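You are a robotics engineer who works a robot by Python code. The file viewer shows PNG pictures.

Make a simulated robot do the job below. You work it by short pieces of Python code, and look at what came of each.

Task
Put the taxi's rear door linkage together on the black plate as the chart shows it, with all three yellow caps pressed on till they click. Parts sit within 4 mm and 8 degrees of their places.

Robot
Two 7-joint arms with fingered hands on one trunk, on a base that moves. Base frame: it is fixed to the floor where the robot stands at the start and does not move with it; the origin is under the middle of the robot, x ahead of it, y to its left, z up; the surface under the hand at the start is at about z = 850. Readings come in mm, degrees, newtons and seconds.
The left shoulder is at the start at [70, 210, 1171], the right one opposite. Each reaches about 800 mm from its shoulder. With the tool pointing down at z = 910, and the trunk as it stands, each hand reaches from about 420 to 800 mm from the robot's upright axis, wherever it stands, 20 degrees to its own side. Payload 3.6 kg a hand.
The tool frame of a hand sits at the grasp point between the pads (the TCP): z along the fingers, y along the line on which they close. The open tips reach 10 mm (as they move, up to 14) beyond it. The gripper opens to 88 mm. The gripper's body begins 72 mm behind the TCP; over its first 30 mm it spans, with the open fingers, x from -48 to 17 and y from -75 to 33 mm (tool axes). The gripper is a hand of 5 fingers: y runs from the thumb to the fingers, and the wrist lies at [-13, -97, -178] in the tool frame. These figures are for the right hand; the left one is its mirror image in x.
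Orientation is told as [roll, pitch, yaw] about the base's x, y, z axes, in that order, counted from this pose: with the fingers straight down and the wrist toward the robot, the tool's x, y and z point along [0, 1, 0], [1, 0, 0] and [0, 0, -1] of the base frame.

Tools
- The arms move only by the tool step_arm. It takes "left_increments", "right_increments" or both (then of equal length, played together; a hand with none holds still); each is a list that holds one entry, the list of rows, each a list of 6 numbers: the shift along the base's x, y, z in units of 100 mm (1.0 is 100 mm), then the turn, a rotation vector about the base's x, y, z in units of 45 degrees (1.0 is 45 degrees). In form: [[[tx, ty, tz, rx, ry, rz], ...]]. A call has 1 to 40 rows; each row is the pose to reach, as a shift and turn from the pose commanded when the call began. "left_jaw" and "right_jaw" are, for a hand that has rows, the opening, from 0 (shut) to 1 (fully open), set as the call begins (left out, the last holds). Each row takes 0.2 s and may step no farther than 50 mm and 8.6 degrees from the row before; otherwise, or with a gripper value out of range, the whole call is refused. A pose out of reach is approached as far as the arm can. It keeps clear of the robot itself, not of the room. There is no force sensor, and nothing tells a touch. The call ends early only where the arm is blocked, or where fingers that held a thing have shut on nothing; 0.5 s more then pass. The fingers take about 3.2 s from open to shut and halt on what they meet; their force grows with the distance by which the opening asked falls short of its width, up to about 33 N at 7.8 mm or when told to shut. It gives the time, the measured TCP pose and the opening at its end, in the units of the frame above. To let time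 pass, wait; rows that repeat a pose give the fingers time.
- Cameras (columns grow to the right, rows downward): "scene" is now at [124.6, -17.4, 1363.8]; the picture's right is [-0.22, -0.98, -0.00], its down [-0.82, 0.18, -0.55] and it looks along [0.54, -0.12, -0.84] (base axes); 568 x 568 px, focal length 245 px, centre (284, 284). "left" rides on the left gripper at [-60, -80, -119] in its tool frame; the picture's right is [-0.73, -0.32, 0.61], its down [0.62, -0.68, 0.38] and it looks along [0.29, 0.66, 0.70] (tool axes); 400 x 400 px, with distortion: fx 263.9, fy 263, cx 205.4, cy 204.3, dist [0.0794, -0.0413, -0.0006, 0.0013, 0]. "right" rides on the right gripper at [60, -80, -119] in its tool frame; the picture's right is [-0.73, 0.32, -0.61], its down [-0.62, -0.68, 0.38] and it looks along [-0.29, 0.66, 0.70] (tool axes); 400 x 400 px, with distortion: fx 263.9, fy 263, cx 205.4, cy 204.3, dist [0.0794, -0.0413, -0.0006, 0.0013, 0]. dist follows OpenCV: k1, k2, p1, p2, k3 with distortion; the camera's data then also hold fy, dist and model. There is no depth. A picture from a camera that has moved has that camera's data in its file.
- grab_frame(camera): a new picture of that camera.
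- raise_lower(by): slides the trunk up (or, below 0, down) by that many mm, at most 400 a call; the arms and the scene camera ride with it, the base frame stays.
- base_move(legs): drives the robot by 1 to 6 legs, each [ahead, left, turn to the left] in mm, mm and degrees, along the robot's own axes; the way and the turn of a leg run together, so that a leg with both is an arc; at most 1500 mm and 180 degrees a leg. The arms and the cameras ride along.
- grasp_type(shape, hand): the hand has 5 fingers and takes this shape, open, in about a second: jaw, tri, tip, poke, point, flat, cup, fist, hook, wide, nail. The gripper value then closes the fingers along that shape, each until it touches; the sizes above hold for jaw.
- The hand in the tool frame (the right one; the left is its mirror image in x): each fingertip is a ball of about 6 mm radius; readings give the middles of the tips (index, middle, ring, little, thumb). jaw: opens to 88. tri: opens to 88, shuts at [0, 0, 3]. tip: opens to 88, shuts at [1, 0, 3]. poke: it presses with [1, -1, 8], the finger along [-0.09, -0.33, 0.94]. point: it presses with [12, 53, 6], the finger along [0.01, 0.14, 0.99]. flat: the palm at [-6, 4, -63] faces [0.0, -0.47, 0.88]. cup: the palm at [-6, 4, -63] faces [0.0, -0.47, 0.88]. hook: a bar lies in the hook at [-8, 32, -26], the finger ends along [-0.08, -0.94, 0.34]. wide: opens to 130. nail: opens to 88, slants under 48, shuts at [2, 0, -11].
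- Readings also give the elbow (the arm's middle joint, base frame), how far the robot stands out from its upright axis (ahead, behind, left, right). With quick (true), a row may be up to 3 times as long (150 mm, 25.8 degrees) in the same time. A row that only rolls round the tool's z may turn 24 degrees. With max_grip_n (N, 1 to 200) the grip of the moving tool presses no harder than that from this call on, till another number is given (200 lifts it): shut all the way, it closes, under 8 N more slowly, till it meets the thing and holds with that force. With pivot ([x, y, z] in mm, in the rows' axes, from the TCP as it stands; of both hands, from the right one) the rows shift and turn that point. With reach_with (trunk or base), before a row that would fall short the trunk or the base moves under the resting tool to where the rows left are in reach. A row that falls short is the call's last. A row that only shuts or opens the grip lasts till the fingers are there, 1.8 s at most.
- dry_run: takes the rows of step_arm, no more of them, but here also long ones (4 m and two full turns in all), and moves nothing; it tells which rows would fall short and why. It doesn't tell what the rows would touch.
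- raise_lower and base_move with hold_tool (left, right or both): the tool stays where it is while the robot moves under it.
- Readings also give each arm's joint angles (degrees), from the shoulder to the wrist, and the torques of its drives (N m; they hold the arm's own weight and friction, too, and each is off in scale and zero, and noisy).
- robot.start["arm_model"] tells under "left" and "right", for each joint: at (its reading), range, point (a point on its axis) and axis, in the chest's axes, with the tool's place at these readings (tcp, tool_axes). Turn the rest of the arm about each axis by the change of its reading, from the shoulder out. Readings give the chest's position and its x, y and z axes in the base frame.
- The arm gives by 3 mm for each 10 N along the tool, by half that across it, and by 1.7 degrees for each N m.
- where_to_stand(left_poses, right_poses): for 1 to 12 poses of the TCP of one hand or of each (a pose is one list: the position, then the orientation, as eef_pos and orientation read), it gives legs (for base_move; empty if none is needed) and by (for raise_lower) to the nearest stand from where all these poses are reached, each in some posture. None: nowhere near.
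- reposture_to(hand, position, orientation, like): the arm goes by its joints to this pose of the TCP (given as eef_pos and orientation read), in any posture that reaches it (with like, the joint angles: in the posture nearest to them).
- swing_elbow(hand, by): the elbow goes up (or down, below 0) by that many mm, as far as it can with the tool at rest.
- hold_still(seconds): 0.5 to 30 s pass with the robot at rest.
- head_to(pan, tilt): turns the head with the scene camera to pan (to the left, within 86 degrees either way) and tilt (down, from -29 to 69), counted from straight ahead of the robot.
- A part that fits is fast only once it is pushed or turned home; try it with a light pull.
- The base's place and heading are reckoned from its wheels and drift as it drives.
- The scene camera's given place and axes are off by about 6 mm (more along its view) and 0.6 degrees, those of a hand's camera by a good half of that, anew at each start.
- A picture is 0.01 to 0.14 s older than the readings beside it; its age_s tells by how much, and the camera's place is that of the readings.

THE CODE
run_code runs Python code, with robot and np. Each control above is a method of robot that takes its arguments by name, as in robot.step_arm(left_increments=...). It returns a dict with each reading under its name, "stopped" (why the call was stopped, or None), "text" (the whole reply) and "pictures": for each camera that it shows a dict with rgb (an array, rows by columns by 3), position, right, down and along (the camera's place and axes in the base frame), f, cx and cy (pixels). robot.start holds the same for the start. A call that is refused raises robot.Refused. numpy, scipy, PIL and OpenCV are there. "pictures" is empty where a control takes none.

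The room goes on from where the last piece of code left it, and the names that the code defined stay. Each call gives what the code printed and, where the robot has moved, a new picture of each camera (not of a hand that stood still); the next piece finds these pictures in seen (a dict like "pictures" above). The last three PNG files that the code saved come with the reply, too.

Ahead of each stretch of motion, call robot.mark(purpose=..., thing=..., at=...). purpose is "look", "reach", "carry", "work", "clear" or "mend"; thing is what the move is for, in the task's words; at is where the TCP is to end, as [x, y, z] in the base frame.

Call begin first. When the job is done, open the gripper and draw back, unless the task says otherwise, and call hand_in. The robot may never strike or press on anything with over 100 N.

Request:
begin()

```text
The code runs in /workdir/runs/start0.
time_s: 0.0
left_eef_pos: [522.6, 44.9, 1156.0]
left_orientation: [0.0, 0.1, 0.1]
left_gripper_width: 88.0
left_shape: jaw
left_fingertips: [[-4.2, 49.7, 1.5], [9.1, 49.8, 3.5], [22.6, 50.0, -0.3], [35.3, 48.3, -15.9], [0.8, -50.2, 0.9]]
left_joint angles: [121.3, 28.0, -97.9, 102.7, 82.6, -80.9, 75.7]
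left_joint torques: [13.01, 0.17, 5.88, -2.54, -0.58, 0.13, 0.01]
left_elbow: [315.6, 329.0, 1311.9]
right_eef_pos: [378.9, -376.6, 1193.9]
right_orientation: [0.1, 0.1, 0.1]
right_gripper_width: 87.5
right_shape: jaw
right_fingertips: [[5.1, 49.0, 1.9], [-8.6, 49.5, 3.3], [-23.9, 49.8, -0.5], [-36.4, 48.8, -15.5], [-0.3, -49.9, 0.9]]
right_joint angles: [35.0, 119.3, -9.7, 122.0, 110.6, -65.5, 25.5]
right_joint torques: [3.01, 10.59, 6.79, -1.84, -0.14, 0.35, 0.07]
right_elbow: [11.0, -480.3, 1306.2]
trunk travel left (down, up): [-706.0, 234.0]
robot x, y, heading: [0.8, 0.5, 0.3]
stands out: [587.0, 267.0, 390.0, 557.0]
chest position: [2.0, -0.5, 1170.7]
chest axes: [[1.0, 0.0, -0.002], [0.0, 1.0, 0.0011], [0.002, -0.0011, 1.0]]
head pan, tilt: [-12.5, 56.5]
at 0 s; pictures: scene, right, left
```

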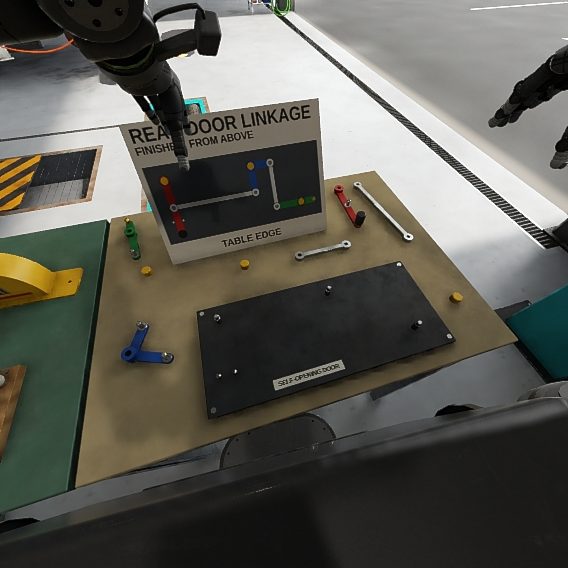

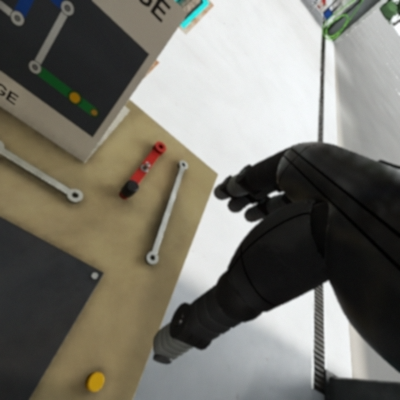

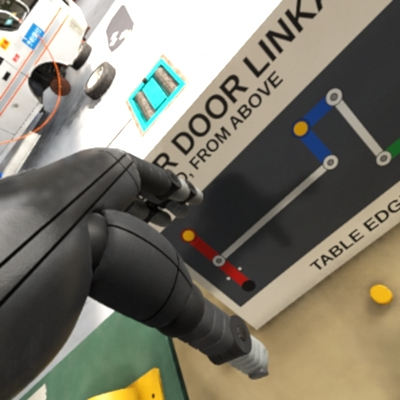

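```python
from PIL import Image
import cv2, json
S=robot.start
print(S.keys())
P=S['pictures']
for k,p in P.items():
    print(k,{a:(b if a!='rgb' else b.shape) for a,b in p.items()})
def crop(p,x0,y0,x1,y1,s,name):
    im=Image.fromarray(p['rgb'][y0:y1,x0:x1]).resize(((x1-x0)*s,(y1-y0)*s),Image.BICUBIC); im.save(name)
crop(P['scene'],100,90,340,290,5,'a.png')
crop(P['scene'],280,160,520,360,5,'b.png')
crop(P['scene'],100,260,340,440,5,'c.png')
print(S['arm_model'])
```

```text
dict_keys(['stopped', 'text', 'time_s', 'left_eef_pos', 'left_orientation', 'left_gripper_width', 'left_shape', 'left_fingertips', 'left_joint angles', 'left_joint torques', 'left_elbow', 'right_eef_pos', 'right_orientation', 'right_gripper_width', 'right_shape', 'right_fingertips', 'right_joint angles', 'right_joint torques', 'right_elbow', 'trunk travel left (down, up)', 'robot x, y, heading', 'stands out', 'chest position', 'chest axes', 'head pan, tilt', 'pictures', 'arm_model'])
scene {'position': array([ 124.6,  -17.4, 1363.8]), 'right': array([-2.163e-01, -9.763e-01, -6.000e-04]), 'down': array([-0.8154,  0.181 , -0.55  ]), 'along': array([ 0.5371, -0.1184, -0.8352]), 'f': 244.8, 'cx': 284.0, 'cy': 284.0, 'age_s': 0.038, 'rgb': (568, 568, 3)}
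right {'position': array([ 299.2, -318.1, 1310.6]), 'right': array([ 0.3246, -0.7274,  0.6046]), 'down': array([-0.682 , -0.6229, -0.3832]), 'along': array([ 0.6553, -0.2879, -0.6983]), 'f': 263.9, 'cx': 205.4, 'cy': 204.3, 'fy': 263.0, 'dist': array([ 0.0794, -0.0413, -0.0006,  0.0013,  0.    ]), 'model': 'radial', 'age_s': 0.045, 'rgb': (400, 400, 3)}
left {'position': array([ 444.3,  -16.5, 1272.8]), 'right': array([-0.322 , -0.7263, -0.6073]), 'down': array([-0.6812,  0.6232, -0.3841]), 'along': array([ 0.6575,  0.2901, -0.6954]), 'f': 263.9, 'cx': 205.4, 'cy': 204.3, 'fy': 263.0, 'dist': array([ 0.0794, -0.0413, -0.0006,  0.0013,  0.    ]), 'model': 'radial', 'age_s': 0.053, 'rgb': (400, 400, 3)}
{'left': {'at': [121.32, 27.98, -97.9, 102.72, 82.64, -80.87, 75.74], 'range': [[-66.0, 170.0], [-23.0, 147.0], [-147.0, 147.0], [2.0, 144.0], [-164.0, 164.0], [-81.0, 81.0], [-172.0, 172.0]], 'point': [[67.7, 143.6, 0.1], [67.7, 211.5, 0.1], [137.1, 254.8, 42.4], [312.5, 330.2, 144.8], [364.0, 248.7, 160.7], [421.6, 59.3, 165.0], [454.8, 59.3, 121.2]], 'axis': [[0.0, -1.0, 0.0011], [-0.5214, 0.0009, 0.8533], [-0.7536, -0.4697, -0.46], [0.4615, 0.1204, -0.879], [-0.2908, 0.9565, -0.0216], [-0.7721, -0.248, -0.5851], [-0.604, 0.0003, 0.797]], 'slides': [False, False, False, False, False, False, False], 'tcp': [519.0, 46.6, -12.6], 'tool_axes': [[-0.0011, 1.0, -0.0012], [1.0, 0.0011, 0.0028], [0.0028, -0.0012, -1.0]]}, 'right': {'at': [35.04, 119.32, -9.73, 122.03, 110.57, -65.54, 25.46], 'range': [[-66.0, 170.0], [-23.0, 147.0], [-147.0, 147.0], [2.0, 144.0], [-164.0, 164.0], [-81.0, 81.0], [-172.0, 172.0]], 'point': [[67.7, -141.1, 0.4], [67.7, -209.0, 0.5], [41.8, -289.2, 37.4], [7.1, -478.8, 136.6], [98.2, -465.0, 168.9], [277.4, -387.3, 201.8], [310.6, -387.2, 158.0]], 'axis':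 [[0.0, -1.0, 0.0011], [-0.8176, -0.0006, -0.5757], [-0.282, -0.8714, 0.4014], [-0.3565, 0.4835, 0.7994], [0.9047, 0.3924, 0.166], [0.3438, -0.9024, 0.2597], [0.6037, 0.0006, -0.7972]], 'slides': [False, False, False, False, False, False, False], 'tcp': [374.7, -374.6, 24.2], 'tool_axes': [[-0.0012, 1.0, -0.0001], [1.0, 0.0012, 0.0024], [0.0024, -0.0001, -1.0]]}}
at 0 s; pictures: a.png, b.png, c.png
```

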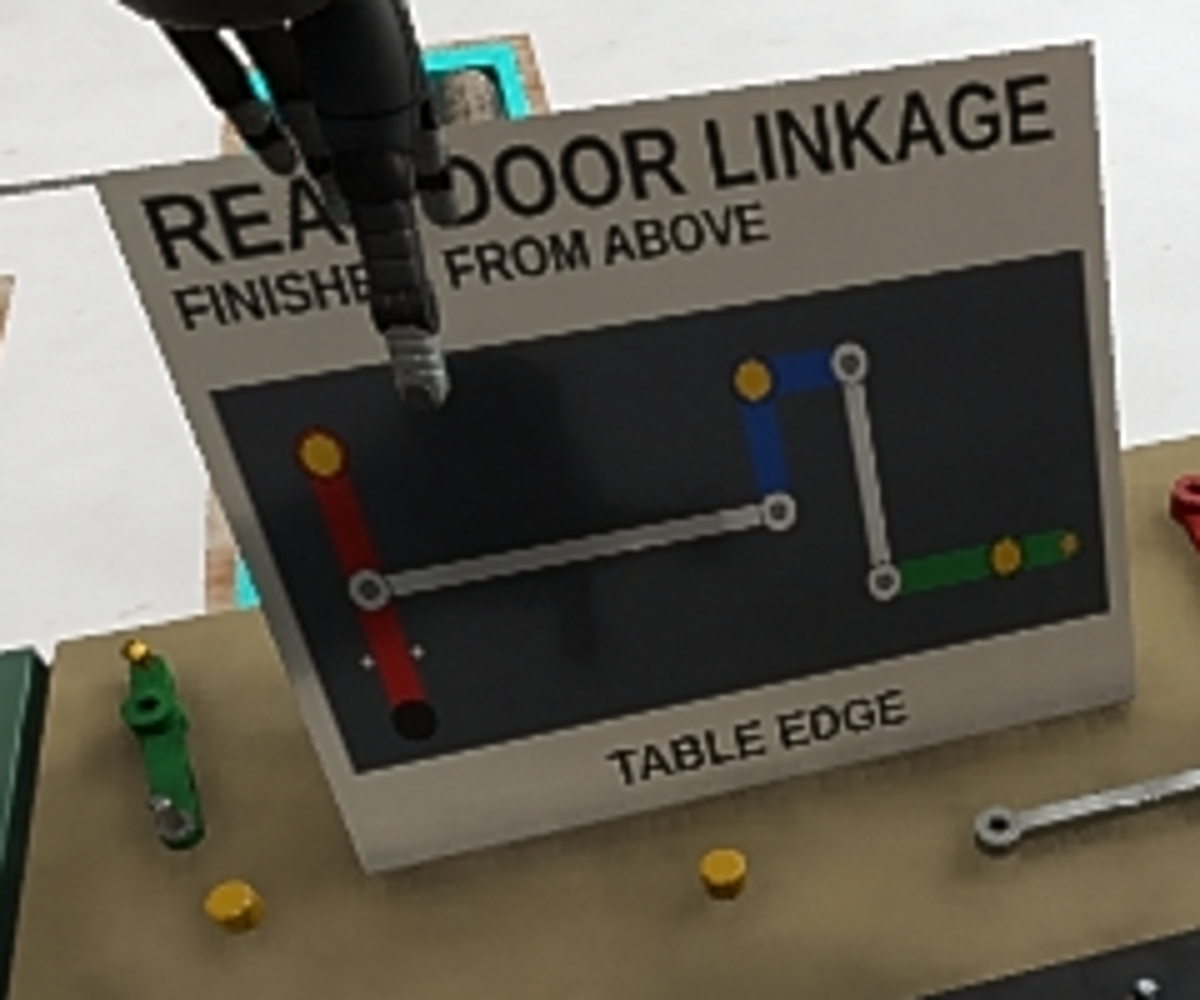

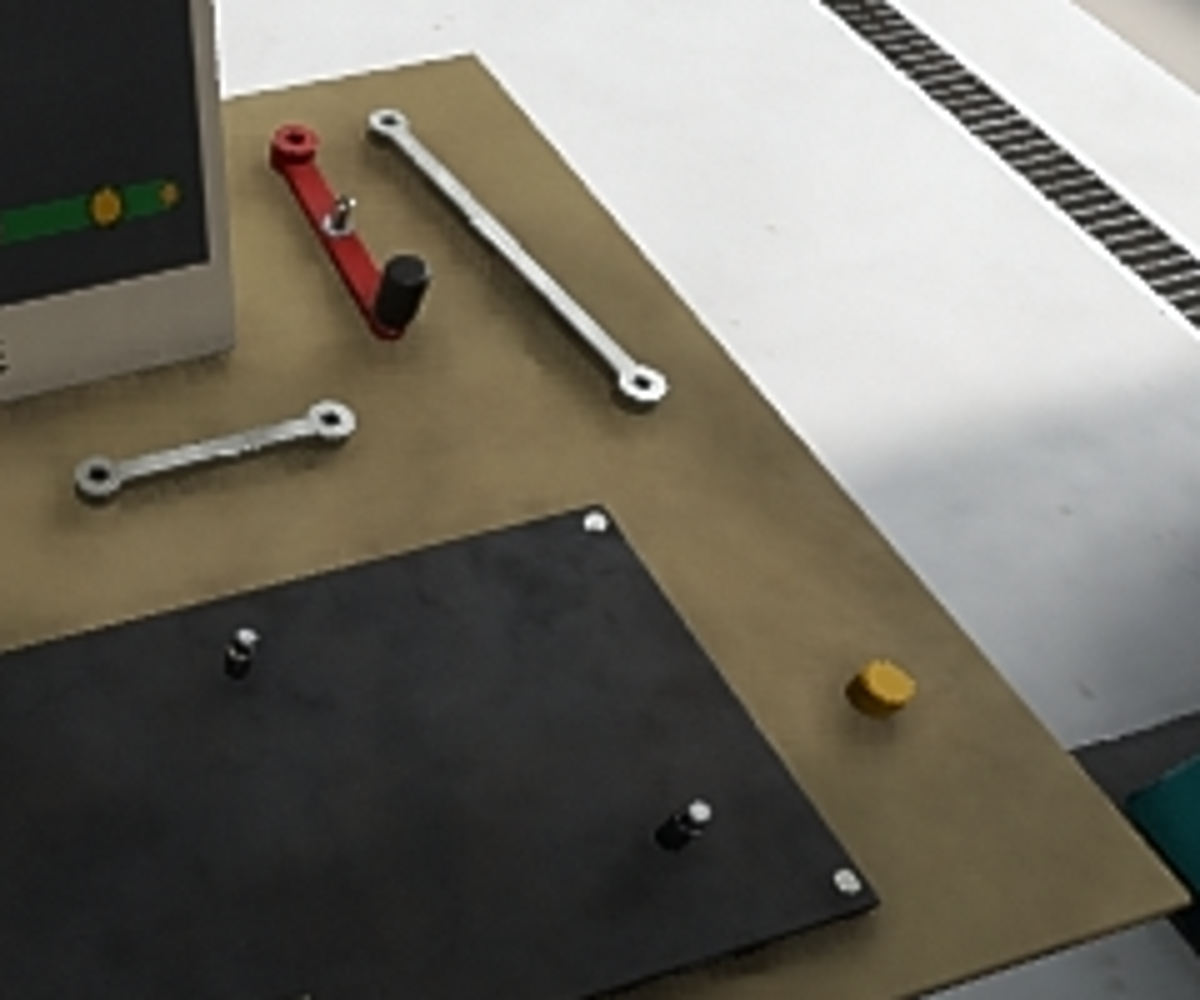

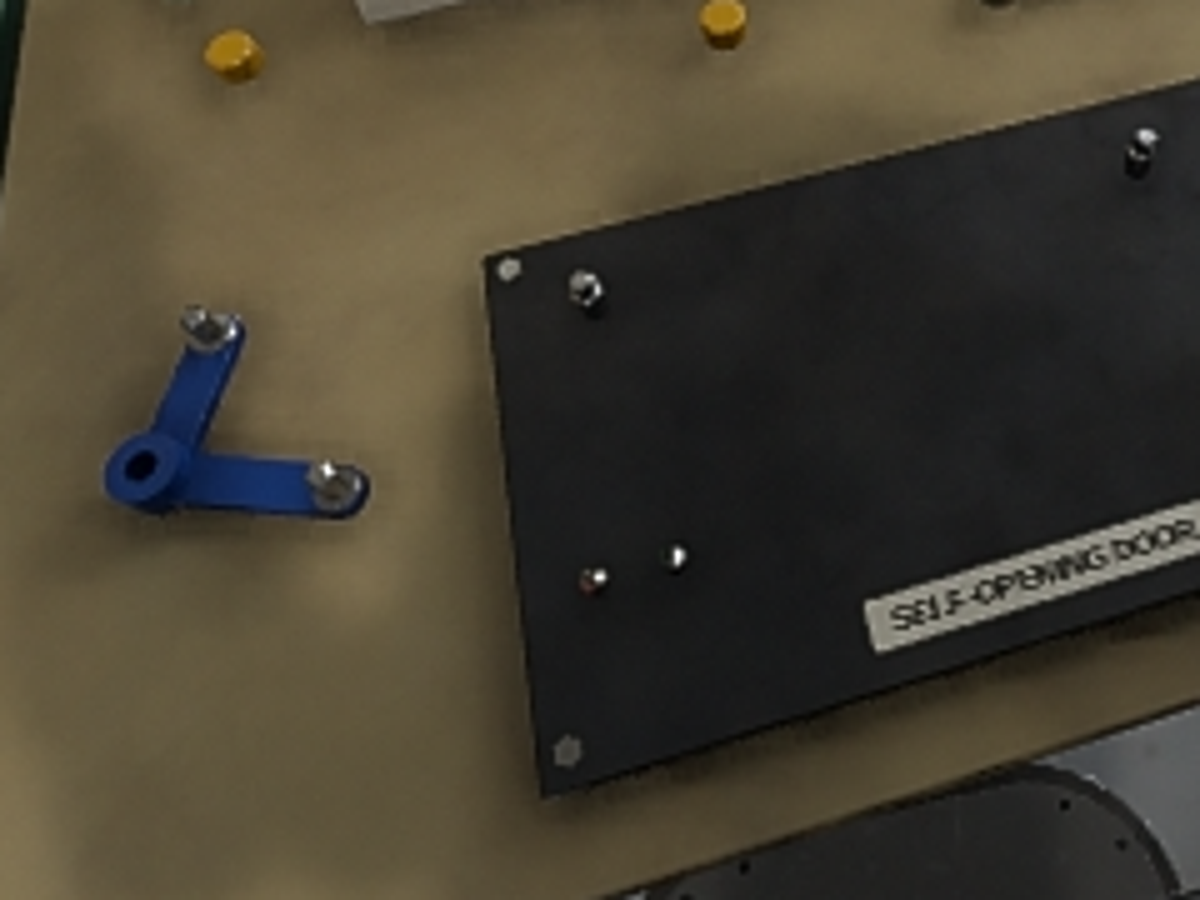

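```python
from scipy.spatial.transform import Rotation as Rot
from scipy.optimize import least_squares
np.set_printoptions(precision=1,suppress=True,linewidth=150)
def KD(p):
    K=np.array([[p['f'],0,p['cx']],[0,p.get('fy',p['f']),p['cy']],[0,0,1.]]); D=np.array(p.get('dist',np.zeros(5)),float); return K,D
def Rc(p):
    M=np.array([p['right'],p['down'],p['along']],float); U,_,V=np.linalg.svd(M); return U@V
def proj(p,X):
    X=np.array(X,float); sh=X.shape[:-1]; K,D=KD(p)
    c=(X.reshape(-1,3)-p['position'])@Rc(p).T
    x=c[:,0]/c[:,2]; y=c[:,1]/c[:,2]; r2=x*x+y*y
    r2c=np.minimum(r2,1.6)
    k=1+D[0]*r2c+D[1]*r2c**2+D[4]*r2c**3
    xd=x*k+2*D[2]*x*y+D[3]*(r2+2*x*x); yd=y*k+D[2]*(r2+2*y*y)+2*D[3]*x*y
    uv=np.stack([K[0,0]*xd+K[0,2],K[1,1]*yd+K[1,2]],-1); uv[c[:,2]<=0]=-1e4
    return uv.reshape(sh+(2,))
def ray(p,uv):
    K,D=KD(p); n=cv2.undistortPointsIter(np.array(uv,float).reshape(-1,1,2),K,D,None,None,(3,50,1e-9)).reshape(-1,2)
    d=np.c_[n,np.ones(len(n))]@Rc(p); d/=np.linalg.norm(d,axis=1)[:,None]
    return d[0] if np.ndim(uv)==1 else d
def back(p,uv,z):
    d=ray(p,uv); return p['position']+d*((z-p['position'][2])/d[...,2])[...,None]
def tri(obs):
    A=np.zeros((3,3));b=np.zeros(3)
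    for p,uv in obs:
        d=ray(p,uv);M=np.eye(3)-np.outer(d,d);A+=M;b+=M@p['position']
    X=np.linalg.solve(A,b)
    return X,[proj(p,X)-uv for p,uv in obs]
def ortho(p,x0,x1,y0,y1,z,s,name=None,grid=50):
    # up = +x, right = -y
    xs=x1-(np.arange(int((x1-x0)*s))+.5)/s; ys=y1-(np.arange(int((y1-y0)*s))+.5)/s
    X,Y=np.meshgrid(xs,ys,indexing='ij'); uv=proj(p,np.stack([X,Y,X*0+z],-1)).astype(np.float32)
    im=cv2.remap(p['rgb'],uv[...,0]-PXO,uv[...,1]-PXO,cv2.INTER_CUBIC)
    im=np.ascontiguousarray(im)
    if grid:
        ov=im.copy()
        for x in np.arange(np.ceil(x0/grid)*grid,x1,grid):
            r=int((x1-x)*s); cv2.line(ov,(0,r),(im.shape[1],r),(0,255,255),1)
        for y in np.arange(np.ceil(y0/grid)*grid,y1,grid):
            c=int((y1-y)*s); cv2.line(ov,(c,0),(c,im.shape[0]),(0,255,255),1)
        im=cv2.addWeighted(im,.8,ov,.2,0)
        for x in np.arange(np.ceil(x0/grid)*grid,x1,grid): cv2.putText(im,'%d'%x,(2,int((x1-x)*s)-2),0,.4,(0,255,255),1)
        for y in np.arange(np.ceil(y0/grid)*grid,y1,grid): cv2.putText(im,'%d'%y,(int((y1-y)*s)+2,12),0,.4,(0,255,255),1)
    if name: Image.fromarray(im).save(name)
    return im
PXO=0.5
ortho(P['scene'],150,780,-480,380,850,1.6,'a.png')
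ortho(P['right'],200,750,-480,-50,850,2,'b.png')
crop(P['right'],0,80,240,400,4,'c.png')
```

```text
at 0 s; pictures: a.png, b.png, c.png
```

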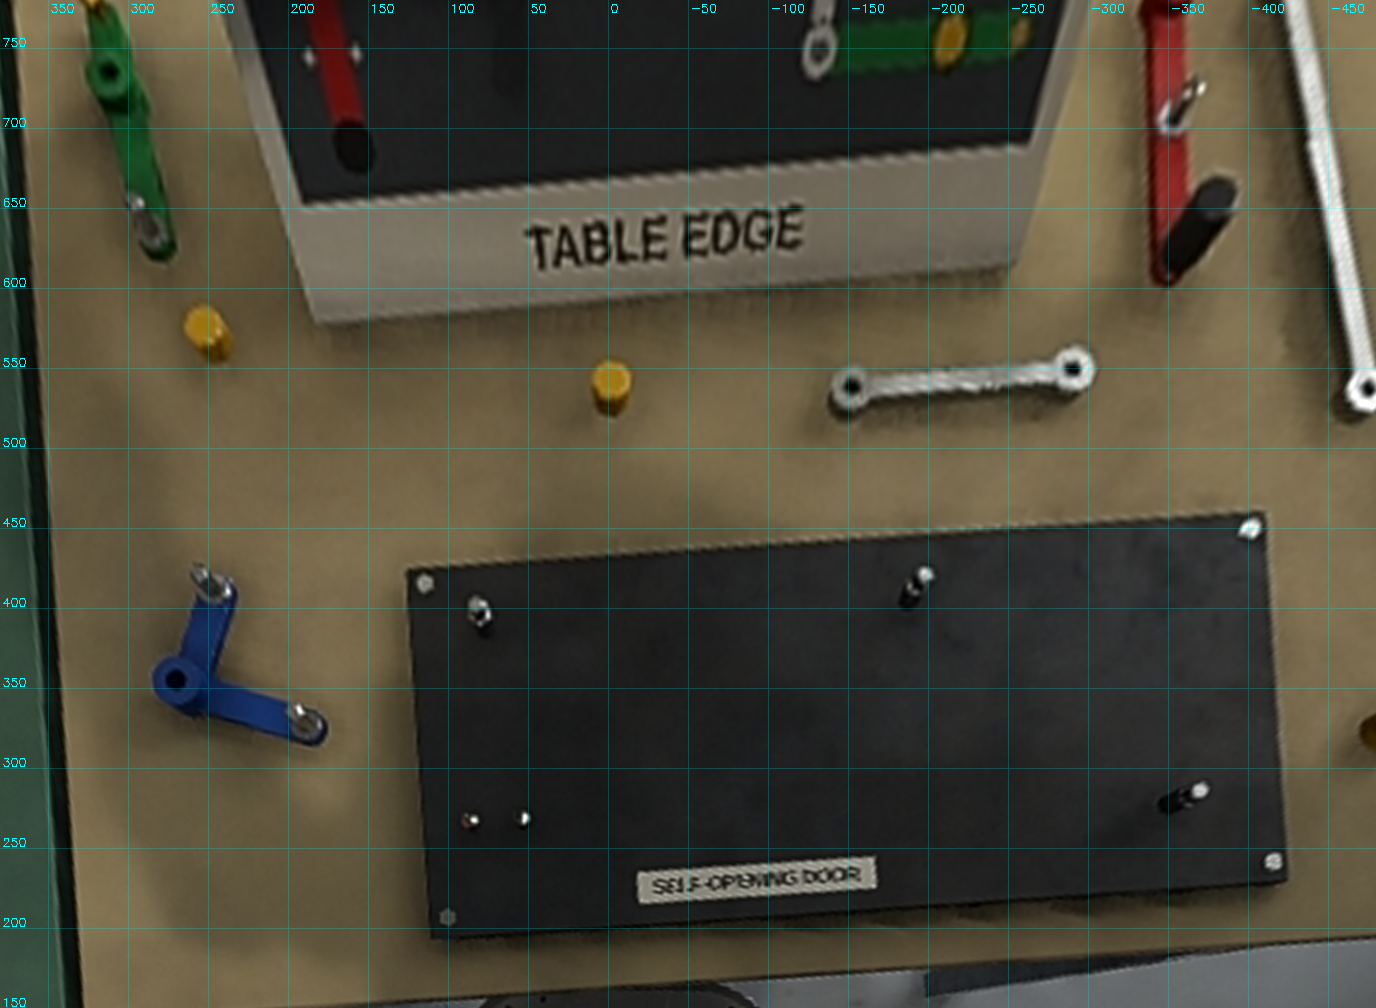

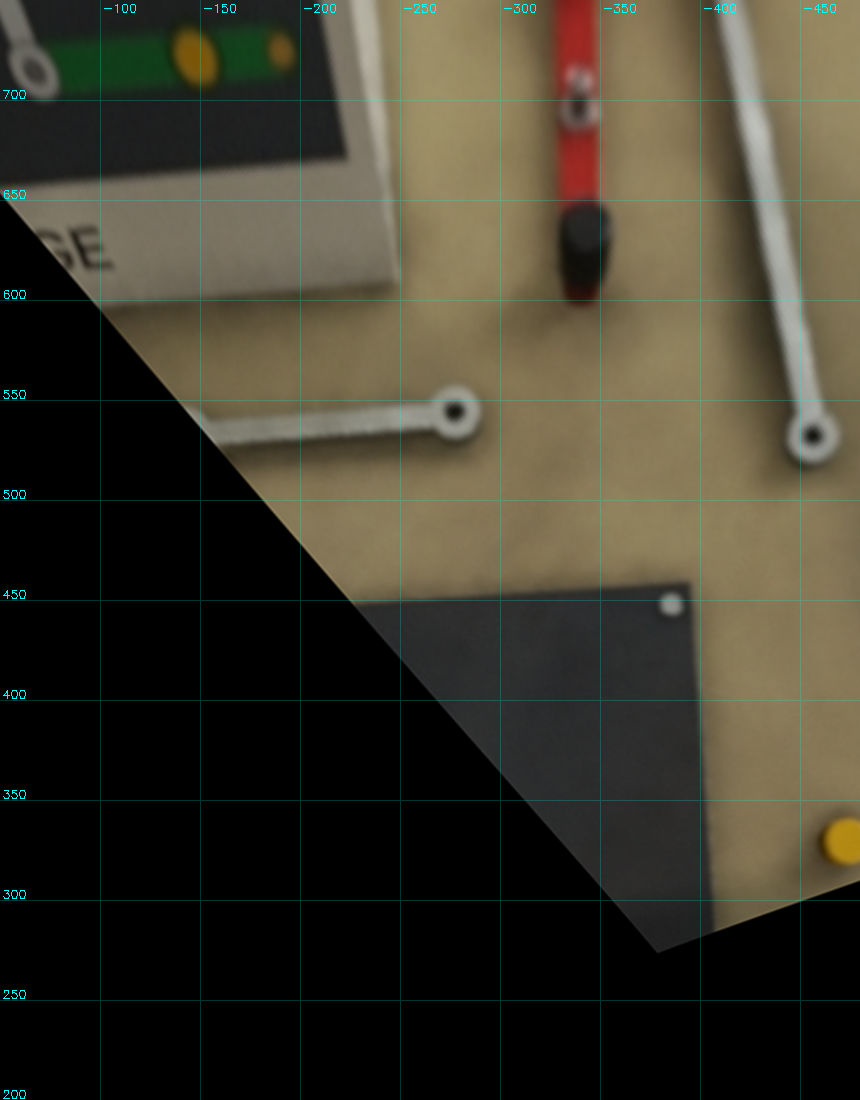

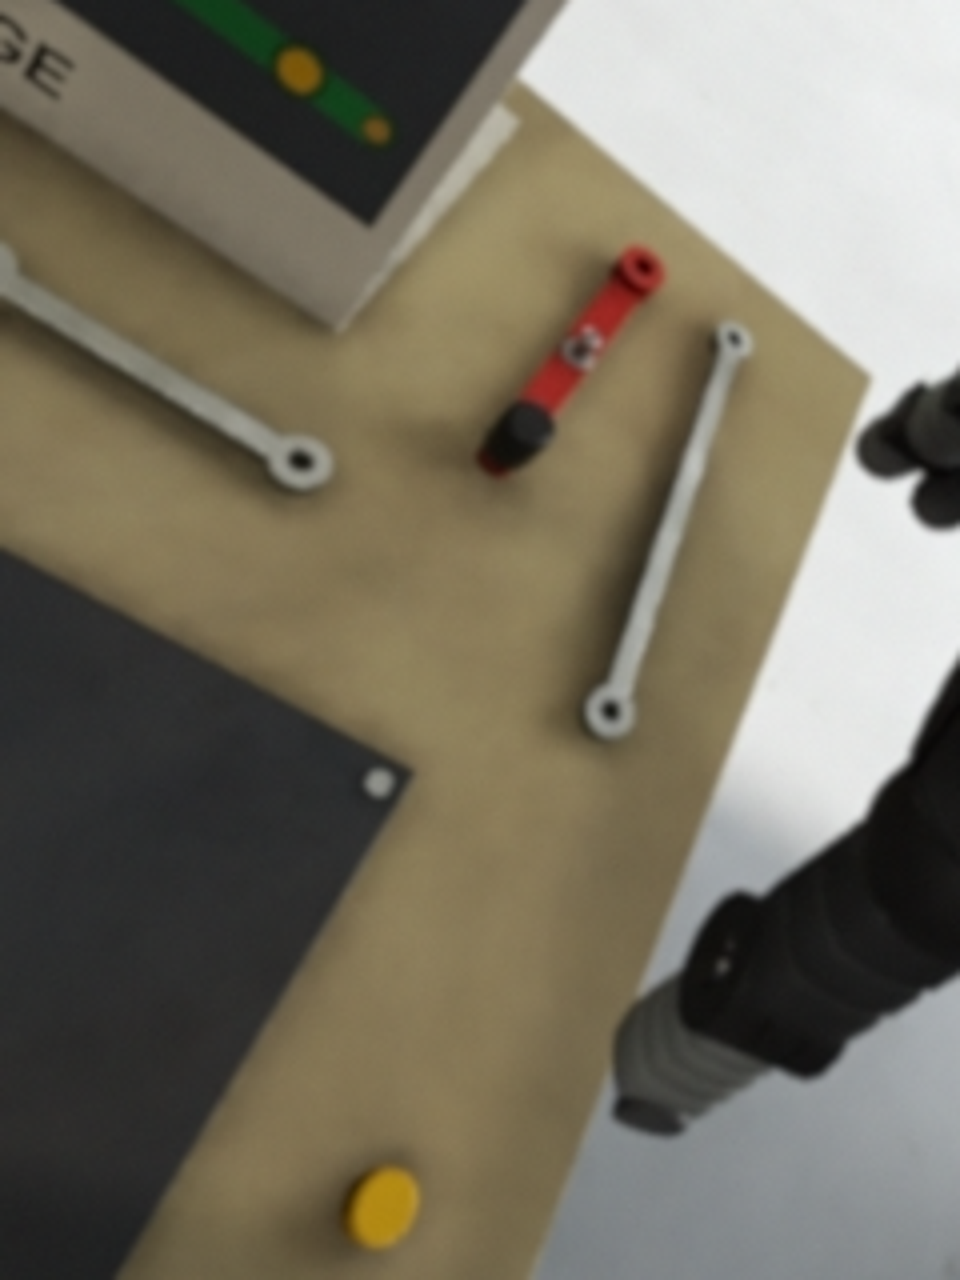

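```python
sc,rc,lc=P['scene'],P['right'],P['left']
def cs(x,y,x0,y0,s): return np.array([x0+x/s,y0+y/s])
pairs={'screwFR':(cs(595,522,280,160,5),cs(378,782,0,80,4)),
'shortR':(cs(330,419,280,160,5),cs(301,460,0,80,4)),
'longN':(cs(642,384,280,160,5),cs(610,711,0,80,4)),
'longF':(cs(387,121,280,160,5),cs(734,339,0,80,4)),
'redhub':(cs(295,138,280,160,5),cs(643,266,0,80,4)),
'knob':(cs(407,272,280,160,5),cs(529,425,0,80,4)),
'capR':(cs(887,684,280,160,5),cs(386,1207,0,80,4)),
'tablecorner':(cs(474,54,280,160,5),cs(872,377,0,80,4)),
'chartBR':(cs(233,349,280,160,5),cs(338,331,0,80,4))}
for k,(a,b) in pairs.items(): print(k,*tri([(sc,a),(rc,b)]))
print('capM',*tri([(sc,cs(724,865,100,90,5)),(lc,np.array([381,294.5]))]))
print('chart blue cap',*tri([(sc,cs(753,380,100,90,5)),(lc,np.array([301,129.5]))]))
print('chart red cap',*tri([(sc,cs(320,453,100,90,5)),(lc,np.array([188,236.5]))]))
print('chart red pin',*tri([(sc,cs(369,590,100,90,5)),(lc,np.array([219,261.5]))]))
print('chart BL',*tri([(sc,cs(369,873,100,90,5)),(lc,np.array([257,330]))]))
r=robot.dry_run(right_increments=[[[3.0,0.4,-3.2,0,0,2]]]); print(r['text'])
r=robot.dry_run(right_increments=[[[3.0,0.4,-3.2,0,0,2],[-1,4.45,-3.0,0,0,2]]]); print(r['text']); print(r.keys())
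```

```text
screwFR [ 437.4 -382.8  873.9] [array([-0.8, -0.8]), array([-0.4,  1.9])]
shortR [ 533.  -279.1  870.6] [array([-0.1, -0.1]), array([-0.1,  0.3])]
longN [ 514.6 -448.   879.8] [array([-0.5, -0.6]), array([-0.2,  1.2])]
longF [ 759.1 -401.6  879. ] [array([0.3, 0.7]), array([ 0.4, -0.9])]
redhub [ 750.3 -335.   882.7] [array([0.3, 0.7]), array([ 0.4, -1. ])]
knob [ 594.8 -339.4  906.9] [array([0.1, 0.3]), array([ 0.1, -0.4])]
capR [ 323.3 -469.7  871.9] [array([-2.4, -1.4]), array([-0.3,  4.9])]
tablecorner [ 827.5 -494.6  871.6] [array([0.2, 0.6]), array([ 0.3, -0.7])]
chartBR [ 604.4 -249.7  859.2] [array([0.1, 0.2]), array([ 0.1, -0.4])]
capM [515.9  -5.4 883.3] [array([ 0.7, -0.1]), array([-1.3,  0.7])]
chart blue cap [ 641.8  -55.8 1056.4] [array([-0.3,  0.1]), array([ 0.5, -0.6])]
chart red cap [ 643.   126.4 1043.2] [array([3.3, 1.5]), array([-5.2,  1.1])]
chart red pin [618.1 124.9 991.3] [array([2.8, 0.8]), array([-4.3,  1.3])]
chart BL [556.6 167.9 872.2] [array([2.1, 0.3]), array([-3.1,  1.1])]
right hand would fall short: row 1 (row 1: joint 1, 5 at its end (1 is at the shoulder); short by 127.0 mm and 26.0 degrees; no clear posture reaches the last pose from here; it does with the base 200.0 mm ahead and 0.0 to the left; with reach_with the robot looks for a place from which the rows are in reach)
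right fingertips at the last pose, as now bent (base frame): [[673.0, -287.0, 871.0], [687.0, -286.0, 870.0], [701.0, -286.0, 873.0], [714.0, -288.0, 889.0], [678.0, -386.0, 872.0]]
right hand would fall short: row 1, 2 (row 1: joint 1, 5 at its end (1 is at the shoulder); short by 127.0 mm and 26.0 degrees; another posture of the arm reaches the last pose; with reach_with the robot looks for a place from which the rows are in reach)
right fingertips at the last pose, as now bent (base frame): [[273.0, 118.0, 891.0], [287.0, 119.0, 890.0], [301.0, 119.0, 893.0], [314.0, 117.0, 909.0], [278.0, 19.0, 892.0]]
dict_keys(['stopped', 'text', 'right hand would fall short', 'right fingertips at the last pose, as now bent (base frame)', 'pictures'])
at 0 s; pictures: scene
```

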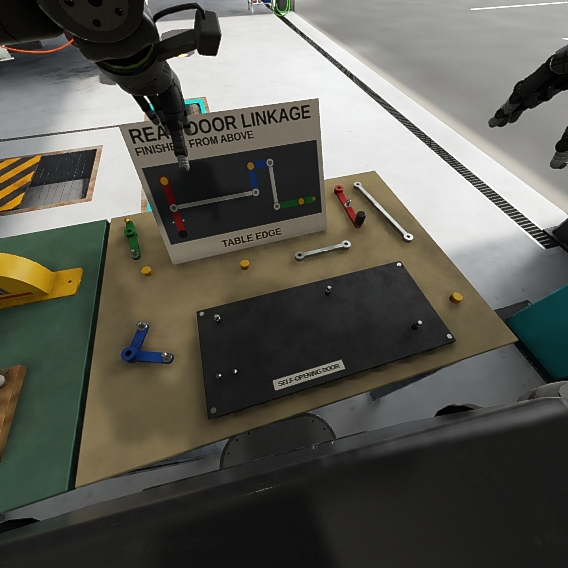

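```python
AM=S['arm_model']
R0=np.array([[0,1,0],[1,0,0],[0,0,-1.]]).T
def Rtool(o): return Rot.from_euler('xyz',o,degrees=True).as_matrix()@R0
def ori(R): return Rot.from_matrix(R@R0.T).as_euler('xyz',degrees=True)
def rodr(a,t):
    K=np.array([[0,-a[2],a[1]],[a[2],0,-a[0]],[-a[1],a[0],0]]); return np.eye(3)+np.sin(t)*K+(1-np.cos(t))*K@K
AMn={h:dict(at=np.array(m['at']),pt=np.array(m['point']),ax=np.array(m['axis'])/np.linalg.norm(m['axis'],axis=1)[:,None],tcp=np.array(m['tcp']),R=np.array(m['tool_axes']).T,rg=np.array(m['range'])) for h,m in AM.items()}
def fk(h,q,jac=False):
    m=AMn[h]; R=np.eye(3); t=np.zeros(3); pts=[];axs=[]
    for i in range(7):
        pts.append(R@m['pt'][i]+t); axs.append(R@m['ax'][i])
        Ri=rodr(m['ax'][i],np.radians(q[i]-m['at'][i])); ti=m['pt'][i]-Ri@m['pt'][i]
        t=R@ti+t; R=R@Ri
    return R@m['tcp']+t,R@m['R'],np.array(pts),np.array(axs)
def ik(h,pos,o,q0,chest=np.array([2,-.5,1170.7]),margin=2,it=80):
    m=AMn[h]; q=np.array(q0,float); Rt=Rtool(o); pt=np.array(pos)-chest
    lo,hi=m['rg'][:,0]+margin,m['rg'][:,1]-margin
    for _ in range(it):
        p,R,pts,axs=fk(h,q)
        e=np.r_[pt-p,200*Rot.from_matrix(Rt@R.T).as_rotvec()]
        if np.linalg.norm(e)<.3: break
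        J=np.vstack([np.cross(axs,p-pts).T,200*axs.T])
        free=np.ones(7,bool)
        for _ in range(3):
            Jf=J*free; dq=Jf.T@np.linalg.solve(Jf@Jf.T+100*np.eye(6),e)
            bad=((q<=lo+1e-6)&(dq<0))|((q>=hi-1e-6)&(dq>0))
            if not bad.any():break
            free&=~bad
        dq=np.degrees(dq); dq*=min(1,15/max(1e-9,np.abs(dq).max())); q=np.clip(q+dq,lo,hi)
    return q,np.linalg.norm(e),pts[3]+chest
rng=np.random.default_rng(0)
def reach(h,pos,o,chest=np.array([2,-.5,1170.7])):
    m=AMn[h]
    for q0 in [m['at'],[40,60,-40,90,80,-40,30],[90,60,-80,60,80,-60,50],[0,40,-20,100,60,-30,0]]:
        q,e,el=ik(h,pos,o,q0,chest,it=50)
        if e<1: return True
    return False
yaws=list(range(-150,151,15))
T={'red pick':('right',[650,-338,865]),'red knob':('right',[600,-338,890]),'red put':('right',[280,70,900]),'knob put':('right',[225,65,920]),'long pick':('right',[645,-425,865]),'long put':('right',[310,-55,900]),
'short pick':('right',[530,-210,865]),'short put':('right',[340,-250,900]),'capR':('right',[325,-468,865]),'green postR':('right',[275,-340,900]),'blue postR':('right',[400,-180,900]),'capM R':('right',[525,0,865]),
'blue pick':('left',[348,258,865]),'blue put':('left',[400,-180,900]),'green pick':('left',[700,292,865]),'green put':('left',[275,-330,900]),'capL':('left',[560,243,865]),'red postL':('left',[385,73,900]),'capM L':('left',[525,0,865])}
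import time;t0=time.time()
print(' '*22,' '.join('%4d'%y for y in yaws))
for dz in (0,-100):
  for k,(h,p) in T.items():
    print('%-12s %-5s %4d'%(k,h,dz),' '.join('   Y' if reach(h,p,[0,0,y],np.array([2,0,1170.7+dz])) else '   .' for y in yaws))
print(time.time()-t0)
```

```text
-150 -135 -120 -105  -90  -75  -60  -45  -30  -15    0   15   30   45   60   75   90  105  120  135  150
red pick     right    0    .    .    .    .    Y    Y    Y    Y    Y    Y    Y    Y    Y    Y    Y    .    .    .    .    .    .
red knob     right    0    .    .    Y    .    Y    Y    Y    Y    Y    Y    Y    Y    Y    Y    Y    Y    .    .    .    .    .
red put      right    0    .    .    .    .    .    .    .    .    .    .    Y    Y    Y    Y    Y    Y    Y    Y    Y    Y    Y
knob put     right    0    .    .    .    .    .    .    .    .    .    .    .    Y    .    .    .    .    Y    Y    Y    Y    Y
long pick    right    0    .    .    .    .    Y    Y    Y    Y    Y    Y    Y    Y    Y    .    .    .    .    .    .    .    .
long put     right    0    .    .    .    .    .    .    .    .    .    .    .    .    .    .    .    Y    Y    Y    Y    Y    Y
short pick   right    0    .    .    .    .    Y    Y    Y    Y    Y    Y    Y    Y    Y    Y    Y    Y    Y    Y    Y    Y    .
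short put    right    0    .    .    .    .    .    .    .    .    .    .    .    .    .    Y    Y    Y    Y    Y    Y    Y    Y
capR         right    0    Y    .    Y    Y    Y    Y    Y    Y    Y    Y    Y    Y    Y    Y    Y    Y    Y    Y    Y    Y    Y
green postR  right    0    .    .    .    .    .    .    .    .    .    .    .    .    .    Y    Y    Y    Y    Y    Y    Y    Y
blue postR   right    0    .    .    .    .    .    .    Y    Y    Y    Y    Y    Y    Y    Y    Y    Y    Y    Y    Y    Y    Y
capM R       right    0    .    .    .    .    .    Y    Y    Y    Y    Y    Y    Y    Y    Y    Y    Y    Y    Y    Y    Y    .
blue pick    left     0    Y    Y    Y    Y    Y    Y    Y    Y    Y    .    .    .    .    .    .    .    .    .    .    .    .
blue put     left     0    Y    Y    Y    Y    Y    Y    Y    Y    Y    Y    Y    .    .    .    .    .    .    .    .    .    .
green pick   left     0    .    .    .    .    .    .    .    .    Y    Y    Y    Y    Y    Y    Y    .    .    .    .    .    .
green put    left     0    .    .    .    .    .    .    .    .    .    .    .    .    .    .    .    .    .    .    .    .    .
capL         left     0    .    .    .    Y    Y    Y    Y    Y    Y    Y    Y    Y    Y    Y    Y    Y    Y    .    .    .    .
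red postL    left     0    Y    Y    Y    Y    Y    Y    Y    Y    Y    Y    Y    Y    Y    Y    .    Y    .    .    .    .    .
capM L       left     0    .    Y    Y    Y    Y    Y    Y    Y    Y    Y    Y    Y    Y    Y    Y    Y    .    .    .    .    .
red pick     right -100    .    .    .    .    Y    Y    Y    Y    Y    Y    Y    Y    Y    Y    Y    .    .    .    .    .    .
red knob     right -100    .    .    .    Y    .    Y    Y    Y    Y    Y    Y    Y    Y    Y    Y    Y    .    .    .    .    .
red put      right -100    .    .    .    .    .    .    .    Y    Y    Y    Y    Y    Y    Y    Y    Y    Y    Y    Y    Y    Y
knob put     right -100    .    .    .    .    .    .    .    Y    Y    Y    Y    .    .    .    .    .    .    Y    Y    Y    Y
long pick    right -100    .    .    .    .    Y    Y    Y    Y    Y    Y    Y    Y    Y    Y    .    .    .    .    .    .    .
long put     right -100    .    .    .    Y    Y    Y    Y    Y    .    .    .    .    .    .    .    .    Y    Y    Y    Y    Y
short pick   right -100    .    .    .    .    .    Y    Y    Y    Y    Y    Y    Y    Y    Y    Y    Y    Y    Y    Y    .    .
short put    right -100    .    .    .    .    .    .    .    .    .    .    .    .    .    .    Y    Y    Y    Y    Y    Y    .
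capR         right -100    Y    Y    Y    Y    Y    Y    Y    Y    Y    Y    Y    Y    Y    Y    Y    Y    Y    Y    Y    Y    .
green postR  right -100    .    .    .    .    .    .    .    .    .    .    .    .    .    Y    Y    Y    Y    Y    Y    Y    Y
blue postR   right -100    .    .    .    .    Y    Y    Y    Y    Y    .    .    .    Y    Y    Y    Y    Y    Y    Y    Y    Y
capM R       right -100    .    .    .    .    .    Y    Y    Y    Y    Y    Y    Y    Y    Y    Y    Y    Y    Y    Y    Y    .
blue pick    left  -100    Y    Y    Y    Y    Y    Y    Y    Y    .    .    .    .    .    .    .    .    .    .    .    .    .
blue put     left  -100    Y    Y    Y    Y    Y    Y    Y    Y    Y    Y    Y    .    .    .    .    .    .    .    .    .    .
green pick   left  -100    .    .    .    .    .    .    .    Y    Y    Y    Y    Y    Y    Y    Y    Y    .    .    .    .    .
green put    left  -100    .    .    .    .    .    .    .    .    .    .    .    .    .    .    .    .    .    .    .    .    .
capL         left  -100    .    .    .    Y    Y    Y    Y    Y    Y    Y    Y    Y    Y    Y    Y    Y    .    .    .    .    .
red postL    left  -100    Y    Y    Y    Y    Y    Y    Y    Y    Y    .    Y    Y    Y    Y    Y    Y    Y    Y    .    .    .
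capM L       left  -100    .    Y    Y    Y    Y    Y    Y    Y    Y    Y    Y    Y    Y    Y    Y    Y    .    .    .    .    .
21.83651065826416
at 0 s; pictures: none, as the robot has not moved
```

```python
from scipy.spatial.transform import Slerp
CMD={h:(np.array(S[h+'_eef_pos'],float),Rtool(S[h+'_orientation'])) for h in('left','right')}
LAST=dict(S)
def rows_abs(h,poses):
    p0,Rr=CMD[h]
    return [list(np.r_[(np.array(p)-p0)/100,np.degrees(Rot.from_matrix(R@Rr.T).as_rotvec())/45].astype(float)) for p,R in poses]
def dry(h,wps):
    r=robot.dry_run(**{h+'_increments':[rows_abs(h,[(p,Rtool(o)) for p,o in wps])]}); print(r['text'].split('\n')[0]); return r
for y in (0,15,25):
    dry('right',[([600,-345,1050],[0,0,y]),([762,-338,930],[0,0,y]),([762,-338,868],[0,0,y])])
for y in (0,15,25,40):
    dry('right',[([600,-345,1000],[0,0,y]),([500,-150,960],[0,0,y]),([385,73,940],[0,0,y+3]),([385,73,880],[0,0,y+3])])
for y in (0,15,25):
    print(robot.where_to_stand(right_poses=[[762,-338,868,0,0,y],[385,73,880,0,0,y+3]])['text'])
for y in (15,30,45):
    dry('left',[([500,250,1130],[0,0,y]),([710,297,1000],[0,0,y]),([710,297,868],[0,0,y])])
for y in (-20,-35,-50):
    dry('left',[([400,200,1050],[0,0,y]),([348,260,868],[0,0,y]),([348,260,940],[0,0,y]),([400,-180,940],[0,0,y-68]),([400,-180,880],[0,0,y-68])])
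dry('right',[([500,-400,1050],[0,0,-40]),([640,-425,930],[0,0,-78]),([640,-425,863],[0,0,-78])])
for uv in [(119,125),(318,98),(174,264.5),(326.5,229.5)]:
    print([back(sc,uv,z) for z in (855,1100,1150,1200)])
```

```text
right hand would fall short: row 2, 3 (row 2: joint 1, 2 at its end (1 is at the shoulder); short by 81.0 mm and 0.0 degrees; no clear posture reaches the last pose from here; it does with the base 100.0 mm ahead and 0.0 to the left; with reach_with the robot looks for a place from which the rows are in reach)
right hand would fall short: row 2, 3 (row 2: joint 1, 2 at its end (1 is at the shoulder); short by 88.0 mm and 0.0 degrees; no clear posture reaches the last pose from here; it does with the base 100.0 mm ahead and 0.0 to the left; with reach_with the robot looks for a place from which the rows are in reach)
right hand would fall short: row 2, 3 (row 2: joint 1, 2, 5 at its end (1 is at the shoulder); short by 98.0 mm and 0.0 degrees; no clear posture reaches the last pose from here; it does with the base 100.0 mm ahead and 0.0 to the left; with reach_with the robot looks for a place from which the rows are in reach)
right hand would fall short: row 3, 4 (row 3: joint 1, 2 at its end (1 is at the shoulder); short by 180.0 mm and 2.0 degrees; another posture of the arm reaches the last pose; with reach_with the robot looks for a place from which the rows are in reach)
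right hand would fall short: row 3, 4 (row 3: joint 1, 2 at its end (1 is at the shoulder); short by 152.0 mm and 2.0 degrees; another posture of the arm reaches the last pose; with reach_with the robot looks for a place from which the rows are in reach)
right hand would fall short: row 3, 4 (row 3: joint 1, 2 at its end (1 is at the shoulder); short by 135.0 mm and 2.0 degrees; another posture of the arm reaches the last pose; with reach_with the robot looks for a place from which the rows are in reach)
right hand would fall short: row 3, 4 (row 3: joint 1, 2 at its end (1 is at the shoulder); short by 114.0 mm and 1.0 degrees; another posture of the arm reaches the last pose; with reach_with the robot looks for a place from which the rows are in reach)
legs: [[75.0, -75.0, 0.0], [0.0, 0.0, 15.0]]
by: -100.0
legs: [[150.0, -75.0, 0.0], [0.0, 0.0, 15.0]]
by: 0.0
legs: [[150.0, -75.0, 0.0], [0.0, 0.0, 15.0]]
by: 0.0
every row is in reach
every row is in reach
every row is in reach
left hand would fall short: row 2, 3, 4 (row 2: joint 4 at its end (1 is at the shoulder); short by 162.0 mm and 0.0 degrees; another posture of the arm reaches the last pose; with reach_with the robot looks for a place from which the rows are in reach)
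every row is in reach
every row is in reach
right hand would fall short: row 2, 3 (row 2: joint 1, 2 at its end (1 is at the shoulder); short by 23.0 mm and 5.0 degrees; another posture of the arm reaches the last pose; with reach_with the robot looks for a place from which the rows are in reach)
[array([1416.4,  432.3,  855. ]), array([ 794.4,  215.8, 1100. ]), array([ 667.4,  171.6, 1150. ]), array([ 540.5,  127.4, 1200. ])]
[array([1497.8, -494.7,  855. ]), array([ 836.6, -264.9, 1100. ]), array([ 701.6, -218. , 1150. ]), array([ 566.7, -171.1, 1200. ])]
[array([574.3, 179.3, 855. ]), array([ 357.8,   84.6, 1100. ]), array([ 313.6,   65.3, 1150. ]), array([ 269.4,   45.9, 1200. ])]
[array([ 610.7, -251.7,  855. ]), array([ 376.6, -138.9, 1100. ]), array([ 328.9, -115.8, 1150. ]), array([ 281.1,  -92.8, 1200. ])]
at 0 s; pictures: scene
```

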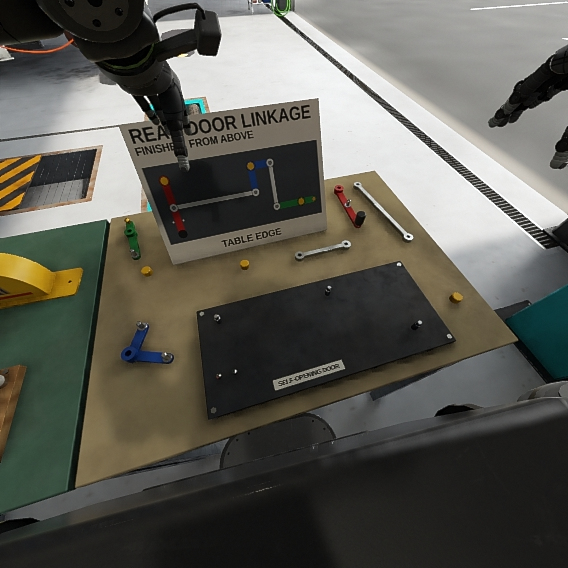

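```python
for z in (865,870,875): print(z,back(rc,pairs['redhub'][1],z),back(sc,pairs['redhub'][0],z),back(sc,cs(148,705,100,90,5),z))
RP=[[762,-338,868,0,0,12],[385,73,880,0,0,15],[640,-425,862,0,0,-78],[530,-210,862,0,0,4],[340,-250,885,0,0,93]]
LP=[[710,297,868,0,0,0],[275,-340,880,0,0,-100],[348,260,868,0,0,-30],[400,-180,880,0,0,-98]]
print(robot.where_to_stand(right_poses=RP,left_poses=LP)['text'])
print(robot.where_to_stand(right_poses=RP[:1])['text'])
print(robot.where_to_stand(right_poses=RP[:1],left_poses=LP[:1])['text'])
print(robot.where_to_stand(left_poses=LP)['text'])
print(robot.where_to_stand(right_poses=[[310,-55,885,0,0,3.5]])['text'])
def sols(h,pose,chest,n=25):
    m=AMn[h];out=[]
    for i in range(n):
        q0=[rng.uniform(0,160),rng.uniform(0,70),rng.uniform(-130,0),rng.uniform(30,120),rng.uniform(30,130),rng.uniform(-75,-20),rng.uniform(-80,80)]
        q,e,el=ik(h,pose[:3],pose[3:],q0,np.array(chest,float),it=50)
        if e<1: out.append((np.minimum(q-m['rg'][:,0],m['rg'][:,1]-q).min(),q,el))
    out.sort(key=lambda t:-t[0]); return out
for ch in ([32,-100,1110],[32,-100,1070],[32,-60,1090]):
    print(ch)
    for h,L in (('right',RP),('left',LP)):
        for p in L:
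            o=sols(h,p,ch,12); print(' ',h,p,len(o),*(o[0] if o else ()))
crop(sc,180,340,568,500,3,'a.png')
```

```text
865 [ 765.5 -336.4  865. ] [ 777.2 -347.2  865. ] [717.  301.9 865. ]
870 [ 760.3 -336.2  870. ] [ 770.7 -343.9  870. ] [711.1 298.7 870. ]
875 [ 755.1 -336.   875. ] [ 764.1 -340.5  875. ] [705.1 295.5 875. ]
legs: [[75.0, -75.0, 0.0]]
by: 0.0
legs: [[150.0, -75.0, 0.0]]
by: 0.0
legs: [[150.0, -75.0, 0.0]]
by: 0.0
legs: [[75.0, -75.0, 0.0], [0.0, 0.0, -15.0]]
by: 0.0
legs: []
by: 100.0
[32, -100, 1110]
  right [762, -338, 868, 0, 0, 12] 12 36.48348166507168 [  90.7   26.1 -110.5   43.6  102.1  -39.9    5.4] [ 387.2 -419.7 1104.7]
  right [385, 73, 880, 0, 0, 15] 12 7.986711710120234 [ 111.7  -15.  -112.6  107.8   64.8  -69.9  117.4] [ 372.5 -203.5 1207.5]
  right [640, -425, 862, 0, 0, -78] 9 5.190648899639967 [ 109.4   27.1 -141.8   73.8   86.6  -73.3  122.5] [ 372.5 -432.6 1183.2]
  right [530, -210, 862, 0, 0, 4] 12 19.471581383420016 [ 103.9   39.2 -120.3  119.7   48.1  -61.5   92.5] [ 349.3 -483.3 1158. ]
  right [340, -250, 885, 0, 0, 93] 11 5.111825332187266 [ 118.1   69.5 -132.5  138.9  108.4  -40.9  -40.2] [ 221.5 -588.8 1153.7]
  left [710, 297, 868, 0, 0, 0] 12 39.949232536601585 [  90.5   47.9 -105.6   56.7   91.5  -41.1   11.8] [ 326.4  320.2 1104.2]
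  left [275, -340, 880, 0, 0, -100] 12 13.596240451598023 [ 73.6  -9.4 -88.7 103.6  67.1 -61.4  13.4] [ 385.8   32.7 1027. ]
  left [348, 260, 868, 0, 0, -30] 12 7.610124931393614 [ 81.5 114.4 -98.8 136.4  86.9 -39.6 -10.8] [  -0.3  402.8 1120. ]
  left [400, -180, 880, 0, 0, -98] 12 32.48478035086207 [ 102.5   18.8 -113.2  111.5  104.5  -31.8  -15.3] [ 394.   185.1 1164.2]
[32, -100, 1070]
  right [762, -338, 868, 0, 0, 12] 12 35.83739471385704 [  93.4   27.7 -105.9   45.7   98.3  -45.2    6.7] [ 384.4 -426.6 1080.1]
  right [385, 73, 880, 0, 0, 15] 12 9.967866933608656 [ 117.2  -13.  -108.6  108.7   70.8  -69.9  114.2] [ 364.1 -212.8 1196.3]
  right [640, -425, 862, 0, 0, -78] 7 4.709922618771927 [ 114.2   27.8 -141.4   75.2   88.5  -76.3  119.9] [ 364.  -436.2 1165.1]
  right [530, -210, 862, 0, 0, 4] 12 17.972129142201027 [ 109.1   40.3 -118.2  121.    55.   -63.    88.9] [ 340.8 -488.  1140. ]
  right [340, -250, 885, 0, 0, 93] 11 4.215449306729738 [ 120.    72.  -124.6  139.8  113.9  -48.   -38.5] [ 209.8 -593.3 1115.5]
  left [710, 297, 868, 0, 0, 0] 11 35.54805203929178 [  95.    48.8 -105.5   58.3   91.8  -45.5   11.9] [ 322.8  323.7 1082.1]
  left [275, -340, 880, 0, 0, -100] 12 13.269114698563769 [ 85.6  -9.7 -89.5 104.4  76.1 -56.5  16.9] [ 396.4   31.  1048.1]
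  left [348, 260, 868, 0, 0, -30] 12 6.234345012028456 [ 49.3 119.2 -67.9 137.8 101.9 -30.3 -14.9] [  10.9  392.4 1160.2]
  left [400, -180, 880, 0, 0, -98] 12 31.653406547580786 [ 103.2   21.  -106.3  112.3  106.5  -38.7  -14.7] [ 390.   195.6 1130. ]
[32, -60, 1090]
  right [762, -338, 868, 0, 0, 12] 12 37.591392923429 [  92.    29.  -109.4   40.9  107.   -42.5   -2.7] [ 381.6 -393.6 1091.3]
  right [385, 73, 880, 0, 0, 15] 11 13.537560596811272 [ 119.5   -9.5 -114.3  116.8   66.8  -65.7  120.4] [ 364.9 -192.3 1227.4]
  right [640, -425, 862, 0, 0, -78] 12 4.777352785522567 [ 111.9   31.8 -142.2   73.4   85.6  -73.1  117.3] [ 358.9 -415.3 1170.5]
  right [530, -210, 862, 0, 0, 4] 12 16.412806771649386 [  99.2   50.  -110.9  122.1   49.8  -64.6   80.9] [ 316.7 -486.4 1115.7]
  right [340, -250, 885, 0, 0, 93] 12 6.331799764002255 [ 130.5   78.5 -140.   137.7  115.8  -50.2  -49.8] [ 174.7 -565.8 1125.8]
  left [710, 297, 868, 0, 0, 0] 12 37.03103103410138 [  93.5   47.2 -106.    63.7   84.9  -44.    22. ] [ 328.7  357.7 1096.3]
  left [275, -340, 880, 0, 0, -100] 12 6.242569558875093 [ 78.9 -16.8 -88.8  94.5  72.4 -58.9  12.5] [ 380.    35.2 1036.5]
  left [348, 260, 868, 0, 0, -30] 0
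  left [400, -180, 880, 0, 0, -98] 12 36.78301192938635 [  98.5   13.8 -104.8  106.5  101.2  -39.   -10.7] [ 402.1  197.4 1128.1]
at 0 s; pictures: scene, a.png
```

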